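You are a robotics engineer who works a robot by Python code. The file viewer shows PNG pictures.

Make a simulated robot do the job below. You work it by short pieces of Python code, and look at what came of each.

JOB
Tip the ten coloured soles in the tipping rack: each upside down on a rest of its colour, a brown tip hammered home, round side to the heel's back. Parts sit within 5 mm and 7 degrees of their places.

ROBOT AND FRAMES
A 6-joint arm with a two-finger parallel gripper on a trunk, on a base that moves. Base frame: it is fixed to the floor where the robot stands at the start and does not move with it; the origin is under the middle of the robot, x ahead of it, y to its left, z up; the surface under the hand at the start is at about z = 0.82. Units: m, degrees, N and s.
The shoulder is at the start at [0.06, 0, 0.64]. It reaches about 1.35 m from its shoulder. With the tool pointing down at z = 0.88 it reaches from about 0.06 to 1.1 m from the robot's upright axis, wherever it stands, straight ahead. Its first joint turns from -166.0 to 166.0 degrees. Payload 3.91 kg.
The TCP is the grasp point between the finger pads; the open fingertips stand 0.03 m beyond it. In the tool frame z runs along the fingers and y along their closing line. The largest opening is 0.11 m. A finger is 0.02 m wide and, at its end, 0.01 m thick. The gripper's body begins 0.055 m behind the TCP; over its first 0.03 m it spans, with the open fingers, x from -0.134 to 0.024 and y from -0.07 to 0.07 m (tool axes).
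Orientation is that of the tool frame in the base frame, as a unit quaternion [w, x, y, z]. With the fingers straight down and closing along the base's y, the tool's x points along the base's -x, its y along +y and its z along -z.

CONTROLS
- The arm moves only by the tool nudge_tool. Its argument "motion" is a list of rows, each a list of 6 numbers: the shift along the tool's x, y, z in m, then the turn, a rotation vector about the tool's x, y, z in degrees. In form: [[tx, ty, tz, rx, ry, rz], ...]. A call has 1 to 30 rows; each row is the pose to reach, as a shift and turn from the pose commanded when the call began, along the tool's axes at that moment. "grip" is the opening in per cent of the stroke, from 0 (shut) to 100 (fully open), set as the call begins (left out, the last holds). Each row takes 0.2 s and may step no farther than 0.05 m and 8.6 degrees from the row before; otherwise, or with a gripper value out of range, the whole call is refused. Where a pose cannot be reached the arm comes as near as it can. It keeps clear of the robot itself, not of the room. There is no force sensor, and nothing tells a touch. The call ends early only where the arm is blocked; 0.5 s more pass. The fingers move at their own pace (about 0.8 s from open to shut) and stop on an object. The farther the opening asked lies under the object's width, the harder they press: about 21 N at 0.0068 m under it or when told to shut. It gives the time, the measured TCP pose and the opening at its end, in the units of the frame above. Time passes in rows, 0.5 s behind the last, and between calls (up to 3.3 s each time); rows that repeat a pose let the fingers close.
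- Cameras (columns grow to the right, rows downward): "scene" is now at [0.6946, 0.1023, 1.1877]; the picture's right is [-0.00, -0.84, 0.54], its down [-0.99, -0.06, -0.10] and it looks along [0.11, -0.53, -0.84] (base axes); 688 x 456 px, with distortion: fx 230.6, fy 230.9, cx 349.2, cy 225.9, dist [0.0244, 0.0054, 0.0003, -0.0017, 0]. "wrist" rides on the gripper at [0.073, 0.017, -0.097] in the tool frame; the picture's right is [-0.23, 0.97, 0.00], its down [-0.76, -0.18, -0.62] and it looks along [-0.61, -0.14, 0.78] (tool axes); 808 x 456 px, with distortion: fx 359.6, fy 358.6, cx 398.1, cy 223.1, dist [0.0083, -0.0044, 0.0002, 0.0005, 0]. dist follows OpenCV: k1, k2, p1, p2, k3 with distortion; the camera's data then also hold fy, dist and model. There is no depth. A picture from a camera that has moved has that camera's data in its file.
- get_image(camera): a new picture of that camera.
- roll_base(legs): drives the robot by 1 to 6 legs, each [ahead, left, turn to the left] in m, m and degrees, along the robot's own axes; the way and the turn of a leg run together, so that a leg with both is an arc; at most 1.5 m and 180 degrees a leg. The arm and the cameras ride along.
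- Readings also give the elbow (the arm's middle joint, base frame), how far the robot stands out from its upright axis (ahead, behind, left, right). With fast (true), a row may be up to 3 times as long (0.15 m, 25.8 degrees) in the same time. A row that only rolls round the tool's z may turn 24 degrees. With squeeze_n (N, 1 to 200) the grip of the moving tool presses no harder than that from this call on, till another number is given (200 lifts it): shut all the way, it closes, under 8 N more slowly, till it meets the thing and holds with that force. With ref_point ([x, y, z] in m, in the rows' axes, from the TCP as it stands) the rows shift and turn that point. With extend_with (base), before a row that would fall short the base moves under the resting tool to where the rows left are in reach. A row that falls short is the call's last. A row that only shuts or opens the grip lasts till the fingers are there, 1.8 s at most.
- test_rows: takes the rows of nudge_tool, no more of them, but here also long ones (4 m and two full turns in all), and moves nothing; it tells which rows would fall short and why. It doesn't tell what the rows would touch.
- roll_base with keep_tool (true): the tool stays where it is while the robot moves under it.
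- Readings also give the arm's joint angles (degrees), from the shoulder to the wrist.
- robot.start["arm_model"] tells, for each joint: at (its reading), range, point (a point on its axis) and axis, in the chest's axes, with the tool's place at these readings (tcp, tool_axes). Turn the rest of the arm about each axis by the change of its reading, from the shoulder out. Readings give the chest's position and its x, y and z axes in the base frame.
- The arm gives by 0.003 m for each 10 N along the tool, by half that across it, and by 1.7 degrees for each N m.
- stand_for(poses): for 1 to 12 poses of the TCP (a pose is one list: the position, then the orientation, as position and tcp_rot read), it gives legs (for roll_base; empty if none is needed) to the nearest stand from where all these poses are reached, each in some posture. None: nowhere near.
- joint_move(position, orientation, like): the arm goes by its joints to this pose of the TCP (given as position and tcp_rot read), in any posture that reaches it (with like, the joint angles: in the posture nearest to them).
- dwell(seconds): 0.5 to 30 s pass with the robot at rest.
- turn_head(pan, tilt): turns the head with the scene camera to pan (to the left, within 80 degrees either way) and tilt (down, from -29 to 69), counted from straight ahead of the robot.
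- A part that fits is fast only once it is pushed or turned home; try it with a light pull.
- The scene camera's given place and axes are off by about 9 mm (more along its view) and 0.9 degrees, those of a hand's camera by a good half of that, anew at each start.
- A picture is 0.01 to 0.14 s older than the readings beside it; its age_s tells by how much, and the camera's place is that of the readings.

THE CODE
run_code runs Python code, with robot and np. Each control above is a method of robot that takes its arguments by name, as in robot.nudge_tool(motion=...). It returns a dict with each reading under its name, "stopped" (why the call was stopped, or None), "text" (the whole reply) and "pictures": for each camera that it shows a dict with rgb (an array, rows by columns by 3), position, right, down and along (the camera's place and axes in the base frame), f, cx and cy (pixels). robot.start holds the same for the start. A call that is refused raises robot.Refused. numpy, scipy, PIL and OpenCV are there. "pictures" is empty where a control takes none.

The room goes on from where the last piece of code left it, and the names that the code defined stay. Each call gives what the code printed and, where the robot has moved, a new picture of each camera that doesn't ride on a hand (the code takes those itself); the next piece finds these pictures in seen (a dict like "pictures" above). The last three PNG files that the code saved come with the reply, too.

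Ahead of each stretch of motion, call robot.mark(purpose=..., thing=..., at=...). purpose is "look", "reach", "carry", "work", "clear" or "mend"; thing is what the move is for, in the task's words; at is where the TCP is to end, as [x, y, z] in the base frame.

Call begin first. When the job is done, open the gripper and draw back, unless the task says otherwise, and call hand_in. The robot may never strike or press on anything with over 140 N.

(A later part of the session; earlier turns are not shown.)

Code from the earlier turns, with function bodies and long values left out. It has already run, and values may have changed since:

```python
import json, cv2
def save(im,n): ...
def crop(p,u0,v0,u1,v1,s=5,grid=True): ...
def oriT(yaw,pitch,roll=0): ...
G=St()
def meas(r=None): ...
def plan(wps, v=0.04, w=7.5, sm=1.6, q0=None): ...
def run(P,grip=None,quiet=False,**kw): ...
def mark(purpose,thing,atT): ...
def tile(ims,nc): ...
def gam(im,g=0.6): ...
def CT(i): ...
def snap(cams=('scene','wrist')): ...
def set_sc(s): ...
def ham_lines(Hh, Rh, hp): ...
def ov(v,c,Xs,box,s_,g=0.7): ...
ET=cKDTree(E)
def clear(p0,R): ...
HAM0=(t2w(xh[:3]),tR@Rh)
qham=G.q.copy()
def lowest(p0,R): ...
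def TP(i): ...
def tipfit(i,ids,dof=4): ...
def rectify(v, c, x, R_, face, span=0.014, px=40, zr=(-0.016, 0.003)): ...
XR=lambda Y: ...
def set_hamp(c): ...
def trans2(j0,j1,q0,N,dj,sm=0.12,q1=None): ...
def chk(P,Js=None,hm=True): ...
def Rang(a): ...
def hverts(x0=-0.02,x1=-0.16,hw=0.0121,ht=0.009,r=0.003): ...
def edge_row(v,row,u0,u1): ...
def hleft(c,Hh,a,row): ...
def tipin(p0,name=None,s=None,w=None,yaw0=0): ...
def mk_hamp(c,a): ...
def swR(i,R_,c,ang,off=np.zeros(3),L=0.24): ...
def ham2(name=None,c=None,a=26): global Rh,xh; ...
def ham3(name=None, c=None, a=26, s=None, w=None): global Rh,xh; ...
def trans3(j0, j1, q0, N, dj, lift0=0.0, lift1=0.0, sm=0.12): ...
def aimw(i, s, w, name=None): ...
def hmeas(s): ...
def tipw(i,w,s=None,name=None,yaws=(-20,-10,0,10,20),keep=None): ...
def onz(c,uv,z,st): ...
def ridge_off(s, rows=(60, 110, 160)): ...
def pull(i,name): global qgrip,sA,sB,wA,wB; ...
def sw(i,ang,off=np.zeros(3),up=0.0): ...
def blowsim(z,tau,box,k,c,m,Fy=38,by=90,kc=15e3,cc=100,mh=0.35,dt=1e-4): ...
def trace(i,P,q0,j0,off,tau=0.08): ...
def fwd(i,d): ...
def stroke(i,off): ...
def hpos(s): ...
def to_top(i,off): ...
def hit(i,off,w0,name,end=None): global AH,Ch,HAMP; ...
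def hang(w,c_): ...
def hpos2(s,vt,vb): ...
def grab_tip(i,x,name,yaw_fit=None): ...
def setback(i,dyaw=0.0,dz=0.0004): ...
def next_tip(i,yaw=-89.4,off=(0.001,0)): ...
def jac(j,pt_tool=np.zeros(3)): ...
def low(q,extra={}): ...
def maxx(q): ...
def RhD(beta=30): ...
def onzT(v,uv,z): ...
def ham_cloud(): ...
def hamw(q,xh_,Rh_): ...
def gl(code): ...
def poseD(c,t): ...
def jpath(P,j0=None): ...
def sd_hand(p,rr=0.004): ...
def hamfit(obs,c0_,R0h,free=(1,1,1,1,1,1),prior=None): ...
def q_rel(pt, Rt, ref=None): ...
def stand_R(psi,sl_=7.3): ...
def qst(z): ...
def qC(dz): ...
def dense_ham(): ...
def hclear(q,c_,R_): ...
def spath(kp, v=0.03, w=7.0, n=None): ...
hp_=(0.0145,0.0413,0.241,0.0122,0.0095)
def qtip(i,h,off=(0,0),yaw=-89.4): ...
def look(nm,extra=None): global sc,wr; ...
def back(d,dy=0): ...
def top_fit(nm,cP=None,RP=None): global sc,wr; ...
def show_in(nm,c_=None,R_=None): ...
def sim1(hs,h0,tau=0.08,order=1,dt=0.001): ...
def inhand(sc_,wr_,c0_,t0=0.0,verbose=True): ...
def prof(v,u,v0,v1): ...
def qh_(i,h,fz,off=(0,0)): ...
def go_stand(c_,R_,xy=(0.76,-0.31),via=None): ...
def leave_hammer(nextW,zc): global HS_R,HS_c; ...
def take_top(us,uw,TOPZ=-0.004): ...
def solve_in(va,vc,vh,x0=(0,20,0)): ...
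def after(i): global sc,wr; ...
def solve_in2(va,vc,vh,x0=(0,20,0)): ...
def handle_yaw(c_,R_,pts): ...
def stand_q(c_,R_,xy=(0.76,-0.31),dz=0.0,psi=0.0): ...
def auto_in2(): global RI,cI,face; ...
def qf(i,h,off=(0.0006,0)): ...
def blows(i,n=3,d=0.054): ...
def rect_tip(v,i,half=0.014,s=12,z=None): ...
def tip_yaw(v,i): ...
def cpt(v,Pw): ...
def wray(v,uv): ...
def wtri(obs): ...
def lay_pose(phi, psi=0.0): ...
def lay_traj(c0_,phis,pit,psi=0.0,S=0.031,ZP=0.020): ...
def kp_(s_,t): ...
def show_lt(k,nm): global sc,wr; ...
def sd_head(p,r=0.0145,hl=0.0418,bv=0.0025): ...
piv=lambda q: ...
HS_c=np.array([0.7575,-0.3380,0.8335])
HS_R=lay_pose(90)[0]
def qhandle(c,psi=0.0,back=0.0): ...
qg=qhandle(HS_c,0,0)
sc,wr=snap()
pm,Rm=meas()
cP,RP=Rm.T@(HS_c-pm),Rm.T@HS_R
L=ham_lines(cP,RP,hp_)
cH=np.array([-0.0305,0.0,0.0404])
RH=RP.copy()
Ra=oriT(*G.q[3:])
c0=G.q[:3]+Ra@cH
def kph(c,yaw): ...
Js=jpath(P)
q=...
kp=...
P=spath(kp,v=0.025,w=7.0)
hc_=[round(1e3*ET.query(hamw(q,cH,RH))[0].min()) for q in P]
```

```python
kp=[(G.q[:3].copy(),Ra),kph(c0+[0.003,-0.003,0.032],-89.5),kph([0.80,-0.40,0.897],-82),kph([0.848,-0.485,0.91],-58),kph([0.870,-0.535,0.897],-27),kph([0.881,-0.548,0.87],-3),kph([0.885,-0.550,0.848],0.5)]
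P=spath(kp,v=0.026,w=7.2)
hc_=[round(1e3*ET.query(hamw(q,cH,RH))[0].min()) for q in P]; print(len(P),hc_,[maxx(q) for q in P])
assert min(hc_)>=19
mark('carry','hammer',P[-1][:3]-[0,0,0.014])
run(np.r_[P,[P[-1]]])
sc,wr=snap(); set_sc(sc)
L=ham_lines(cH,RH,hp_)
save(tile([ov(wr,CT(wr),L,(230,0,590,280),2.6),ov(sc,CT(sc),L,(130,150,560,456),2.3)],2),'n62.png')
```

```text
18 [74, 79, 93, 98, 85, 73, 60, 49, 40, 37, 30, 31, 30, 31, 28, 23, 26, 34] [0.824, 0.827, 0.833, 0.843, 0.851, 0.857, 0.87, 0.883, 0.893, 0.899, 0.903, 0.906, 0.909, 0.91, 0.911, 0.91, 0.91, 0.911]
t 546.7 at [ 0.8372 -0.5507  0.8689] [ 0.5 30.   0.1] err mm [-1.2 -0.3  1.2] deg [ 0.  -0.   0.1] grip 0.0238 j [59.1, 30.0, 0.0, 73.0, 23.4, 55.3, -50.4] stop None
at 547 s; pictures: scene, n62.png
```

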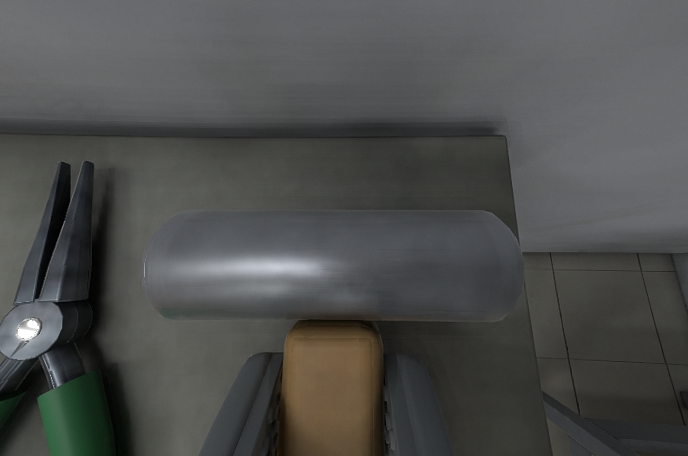

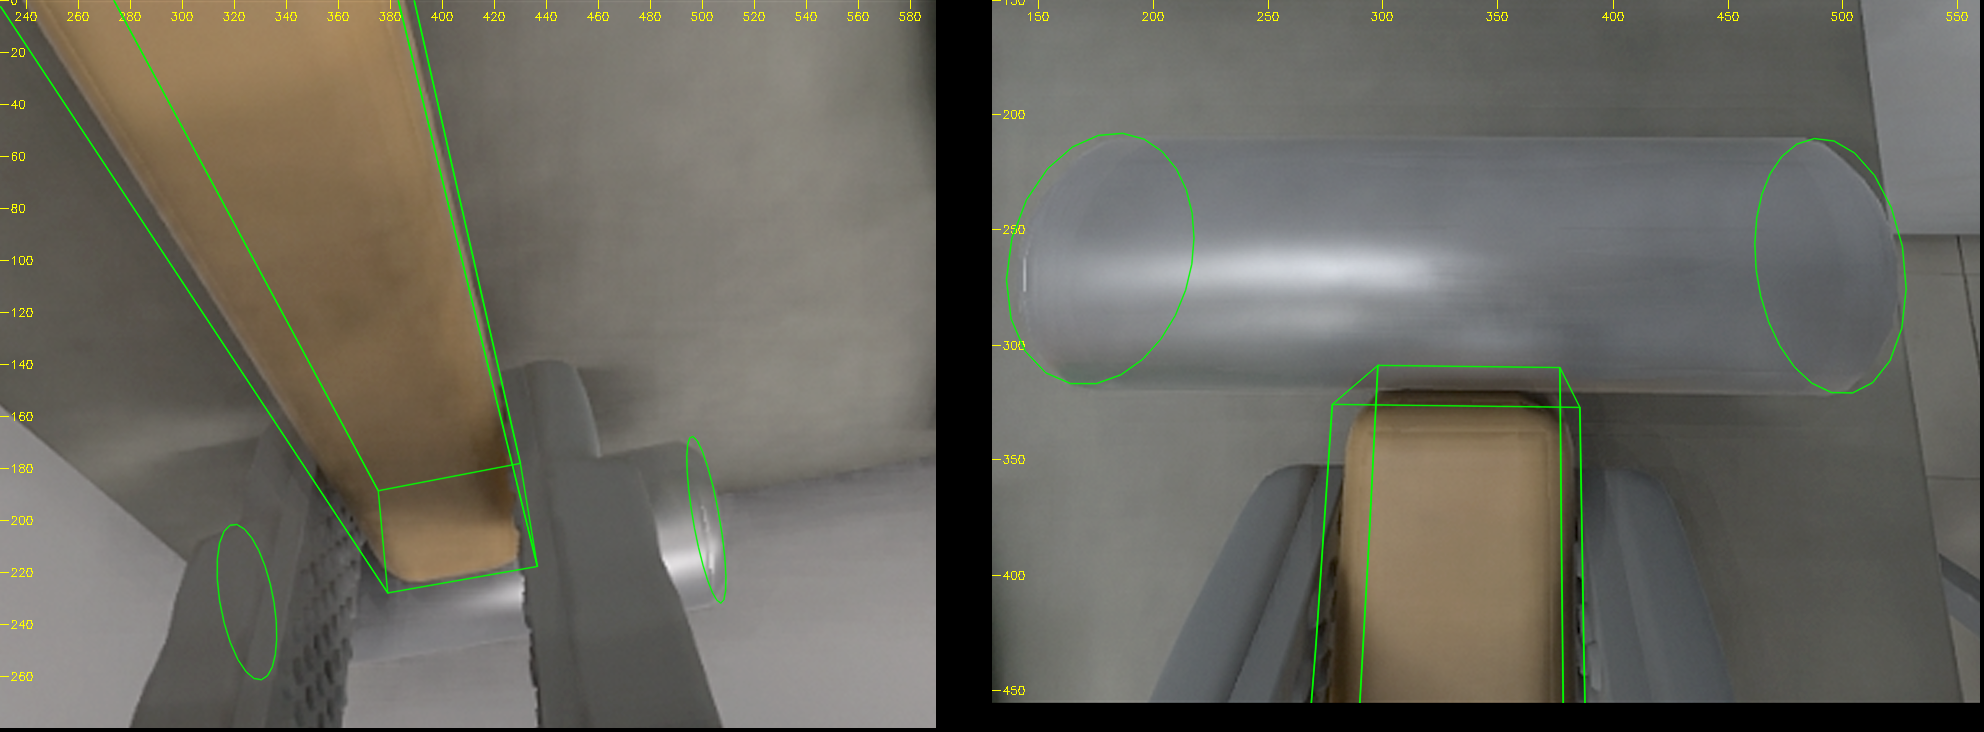

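```python
qd=G.q.copy(); qd[2]-=0.0155
qa=G.q.copy(); qa[2]-=0.008; qb=G.q.copy(); qb[2]-=0.013
run([qa,qb,qd,qd])
Ra=oriT(*G.q[3:]); qe=np.array([0.575,-0.27,1.07,0.6,0,0])
def bk(d): 
    q=qd.copy(); q[:3]-=Ra[:,2]*d; return q
W_=[bk(0.03),bk(0.08),[0.74,-0.49,1.03,0.5,20,0],[0.63,-0.35,1.07,0.6,6,0],qe]
P=plan(W_,v=0.04,w=5,sm=1.2)
print([round(1e3*min(clear(q[:3],oriT(*q[3:])).values())) for q in P])
mark('clear','hammer',qe[:3])
run([qd,qd],grip=0.046)
sc,wr=snap(); set_sc(sc); pm,Rm=meas(); HF_c=pm+Rm@cH; print('hammer head',HF_c,'start',HAM0[0])
L=ham_lines(cH,RH,hp_)
save(tile([ov(wr,CT(wr),L,(230,0,590,280),2.6),ov(sc,CT(sc),L,(130,150,560,456),2.3)],2),'n63.png')
```

```text
t 547.6 at [ 0.8364 -0.5491  0.8547] [ 0.4 30.1 -0.1] err mm [-1.9  1.3  2.5] deg [-0.1  0.1 -0.1] grip 0.0238 j [59.1, 30.2, 0.0, 74.3, 23.9, 53.9, -51.2] stop None
[30, 49, 66, 78, 89, 101, 117, 136, 135, 127, 124, 120, 119, 119]
t 548.4 at [ 0.8361 -0.5499  0.8522] [ 0.4 30.1 -0. ] err mm [-2.3  0.5 -0. ] deg [-0.1  0.1 -0. ] grip 0.0457 j [59.1, 30.3, 0.0, 74.4, 23.9, 53.8, -51.2] stop None
hammer head [ 0.8827 -0.5495  0.8325] start [ 0.8999 -0.5503  0.834 ]
at 548 s; pictures: scene, n63.png
```

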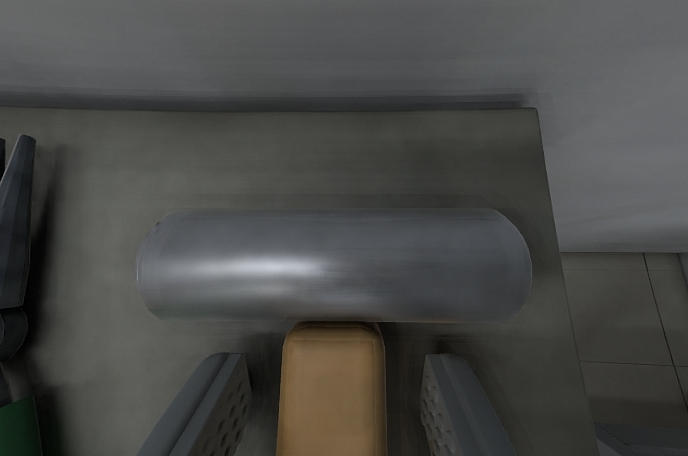

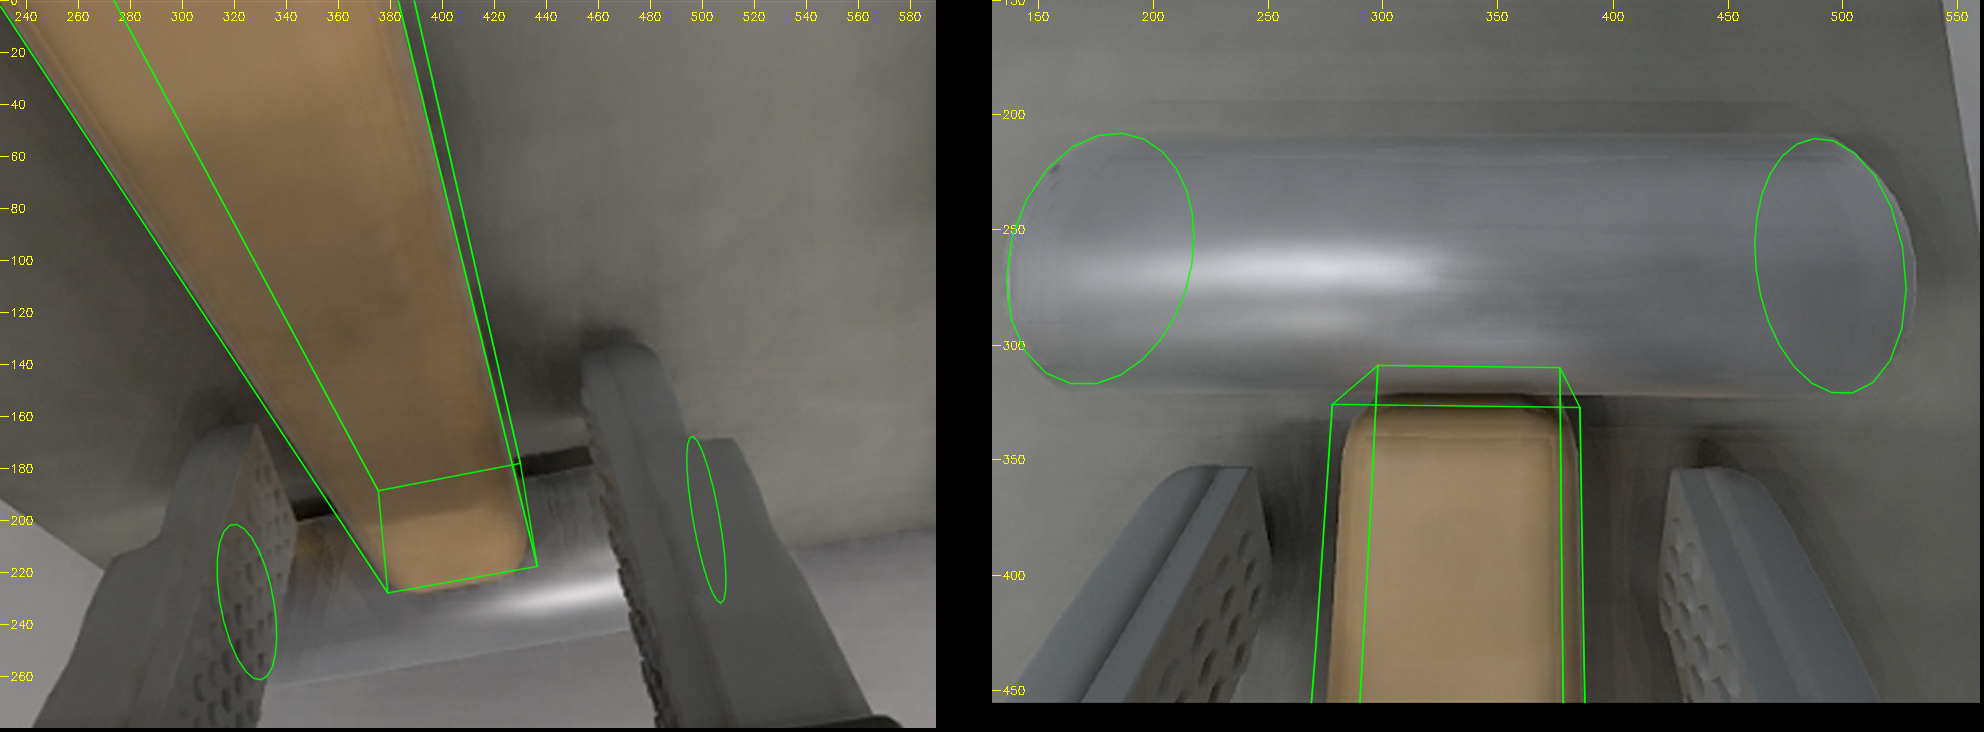

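```python
run(np.r_[P,[P[-1]]],grip=0.06)
sc,wr=snap(); set_sc(sc)
save(gam(crop(sc,0,0,688,456,2.5,False),0.8),'f_scene.png')
save(gam(crop(wr,0,0,808,456,2.2,False),0.8),'f_wrist.png')
ims=[]
for i in range(4,11):
    row=[]
    for v in (sc,wr):
        u=cpt(v,TP(i))
        if 12<u[0]<v['rgb'].shape[1]-12 and 12<u[1]<444:
            x,s_=tip_yaw(v,i); print(i,v['cam'],np.round(u),np.round(x,1),round(s_,2))
for v in (sc,wr):
    for i in range(4,11):
        im=np.ascontiguousarray(gam(rect_tip(v,i,half=0.017,s=8),0.7)); cv2.putText(im,str(i),(5,20),0,0.7,(255,255,0),2); ims.append(im)
save(tile(ims,7),'f_tips.png')
```

```text
t 551.8 at [ 0.5725 -0.2692  1.0706] [ 0.6 -0.   0.1] err mm [-2.5  0.8  0.6] deg [-0.  -0.   0.1] grip 0.0598 j [48.3, -0.5, 0.0, 90.6, 0.0, 89.7, -29.8] stop None
5 scene [109. 227.] [-0.8  3.  -0.1] 3.13
6 scene [232. 225.] [-1.4  1.2  0.7] 3.46
6 wrist [537.  46.] [-1.   0.9  0.5] 3.36
7 scene [352. 226.] [-1.3 -1.   0.9] 3.44
7 wrist [391.  81.] [-1.6 -1.2  1.9] 3.14
8 scene [473. 226.] [-0.9  2.6  0.5] 2.98
8 wrist [261. 113.] [-1.4  2.3  1.7] 2.81
9 scene [602. 227.] [-0.3  2.6 -0.1] 2.9
9 wrist [144. 140.] [-1.2  2.4 -0.4] 2.51
10 wrist [ 40. 166.] [-3.1  1.   1.3] 2.95
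at 552 s; pictures: scene, f_scene.png, f_wrist.png, f_tips.png
```

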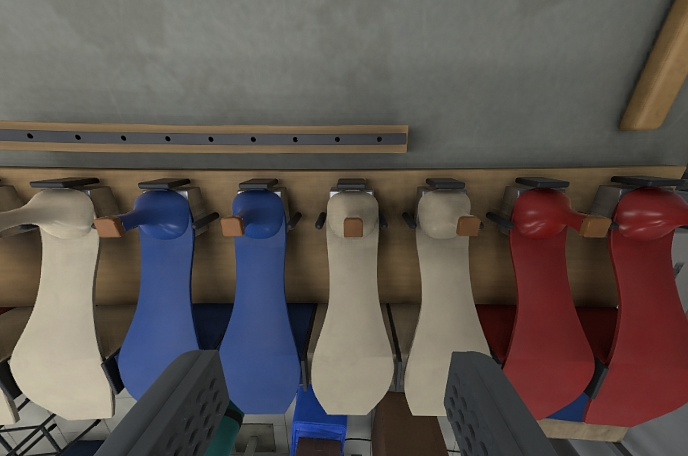

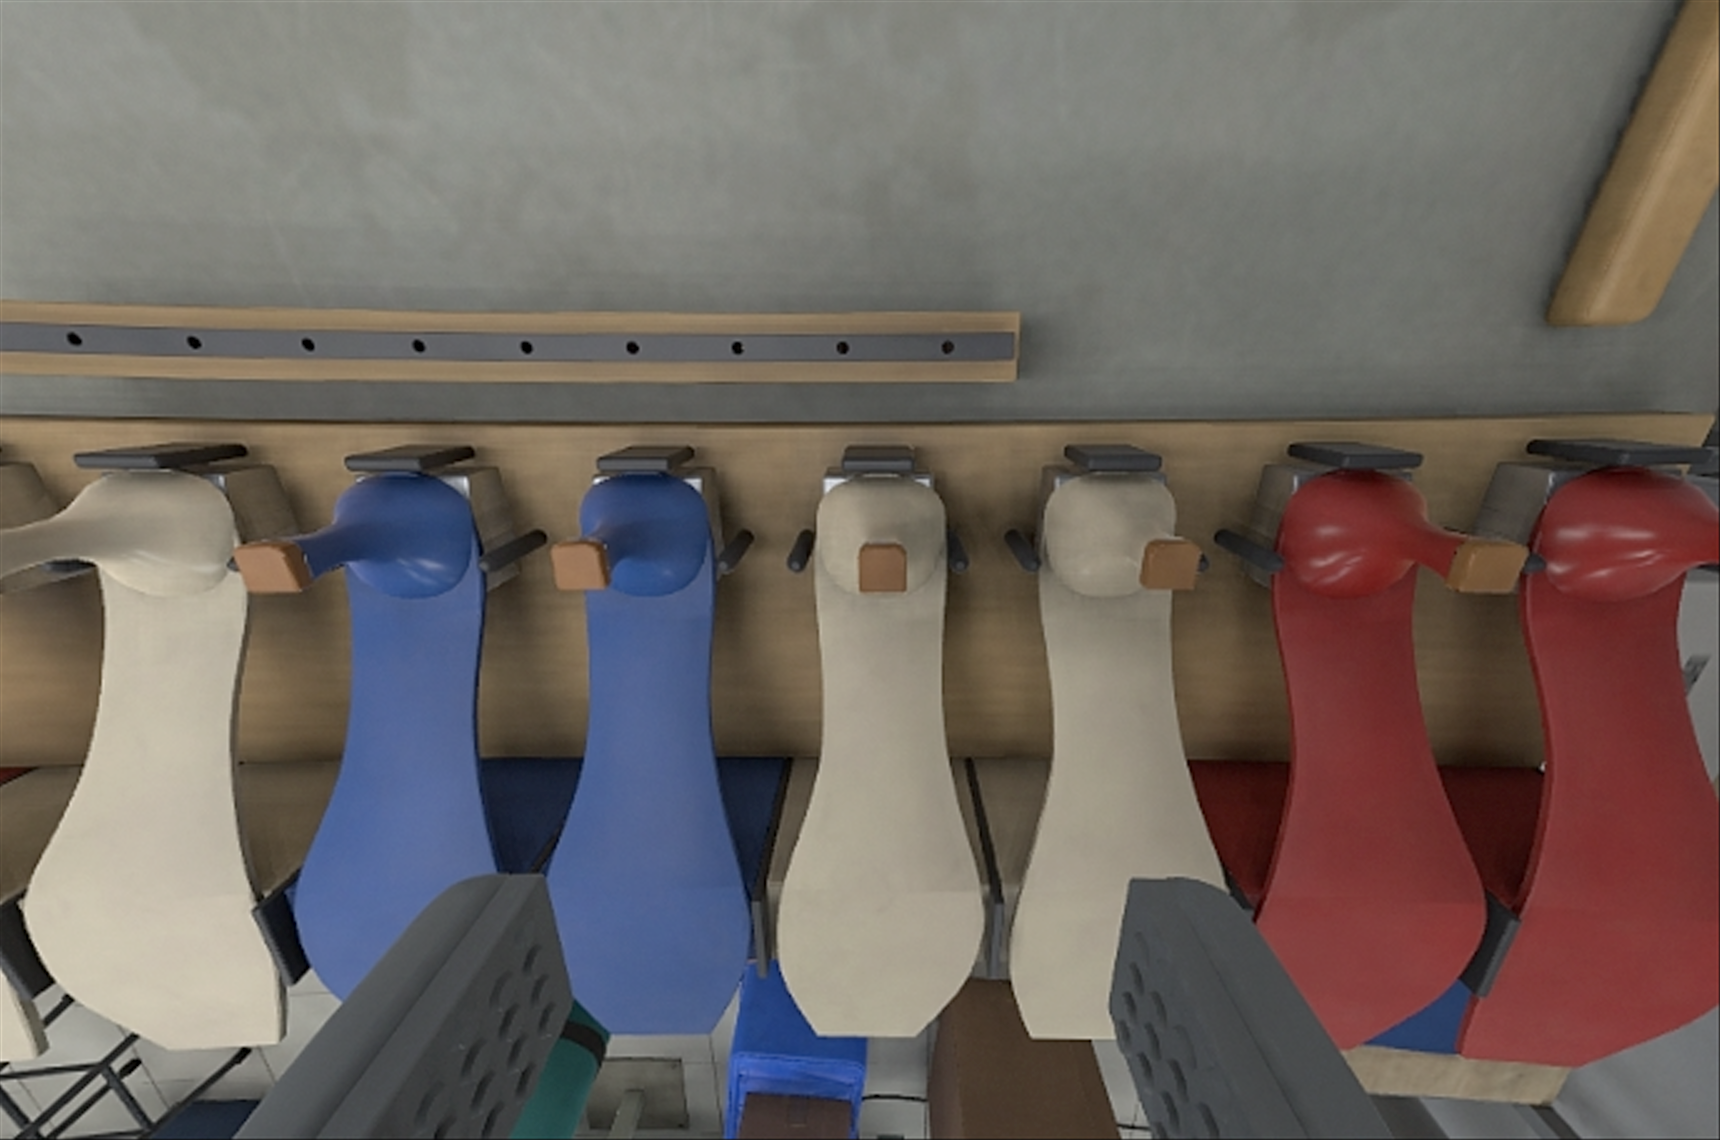

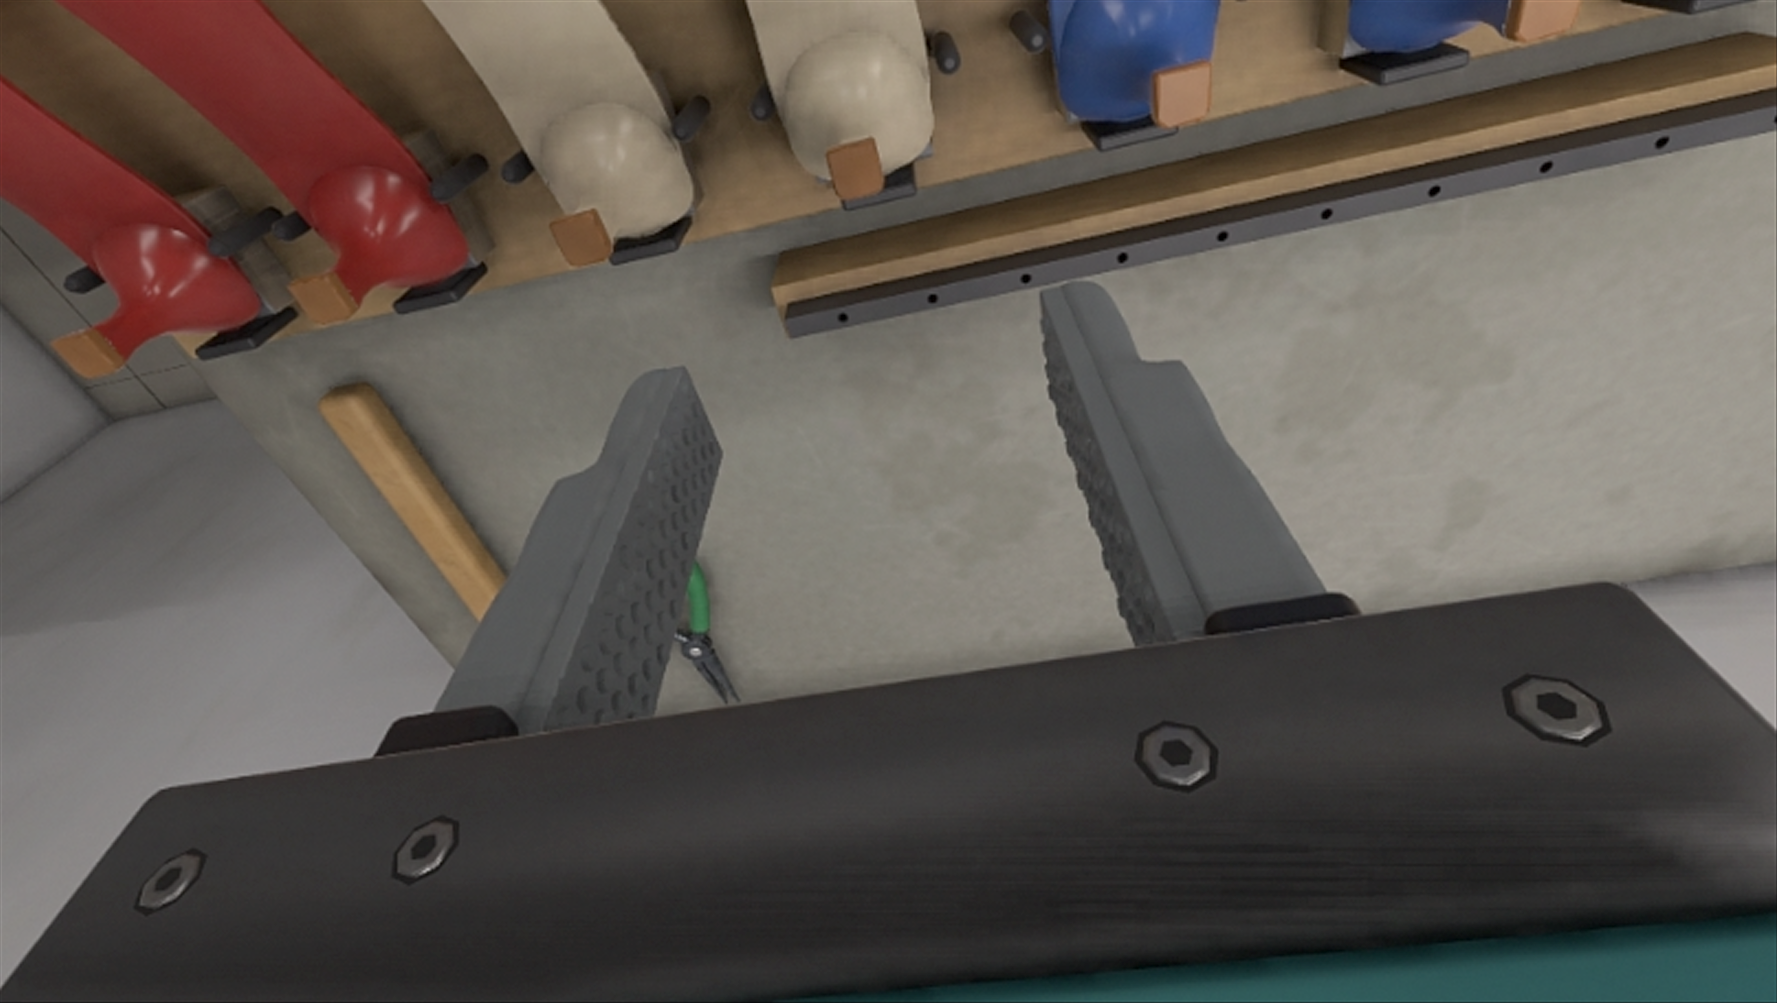

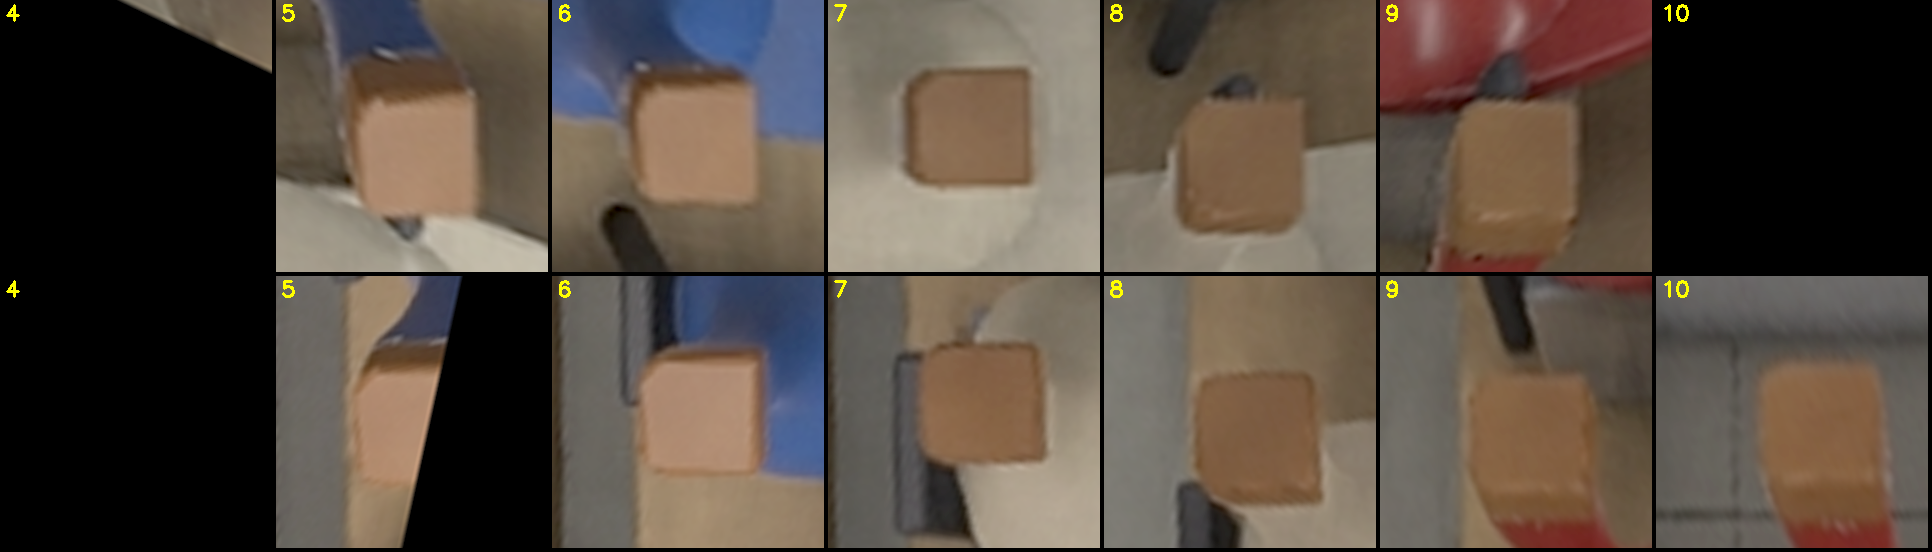

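Request:
hand_in()

```text
Handed in.
```

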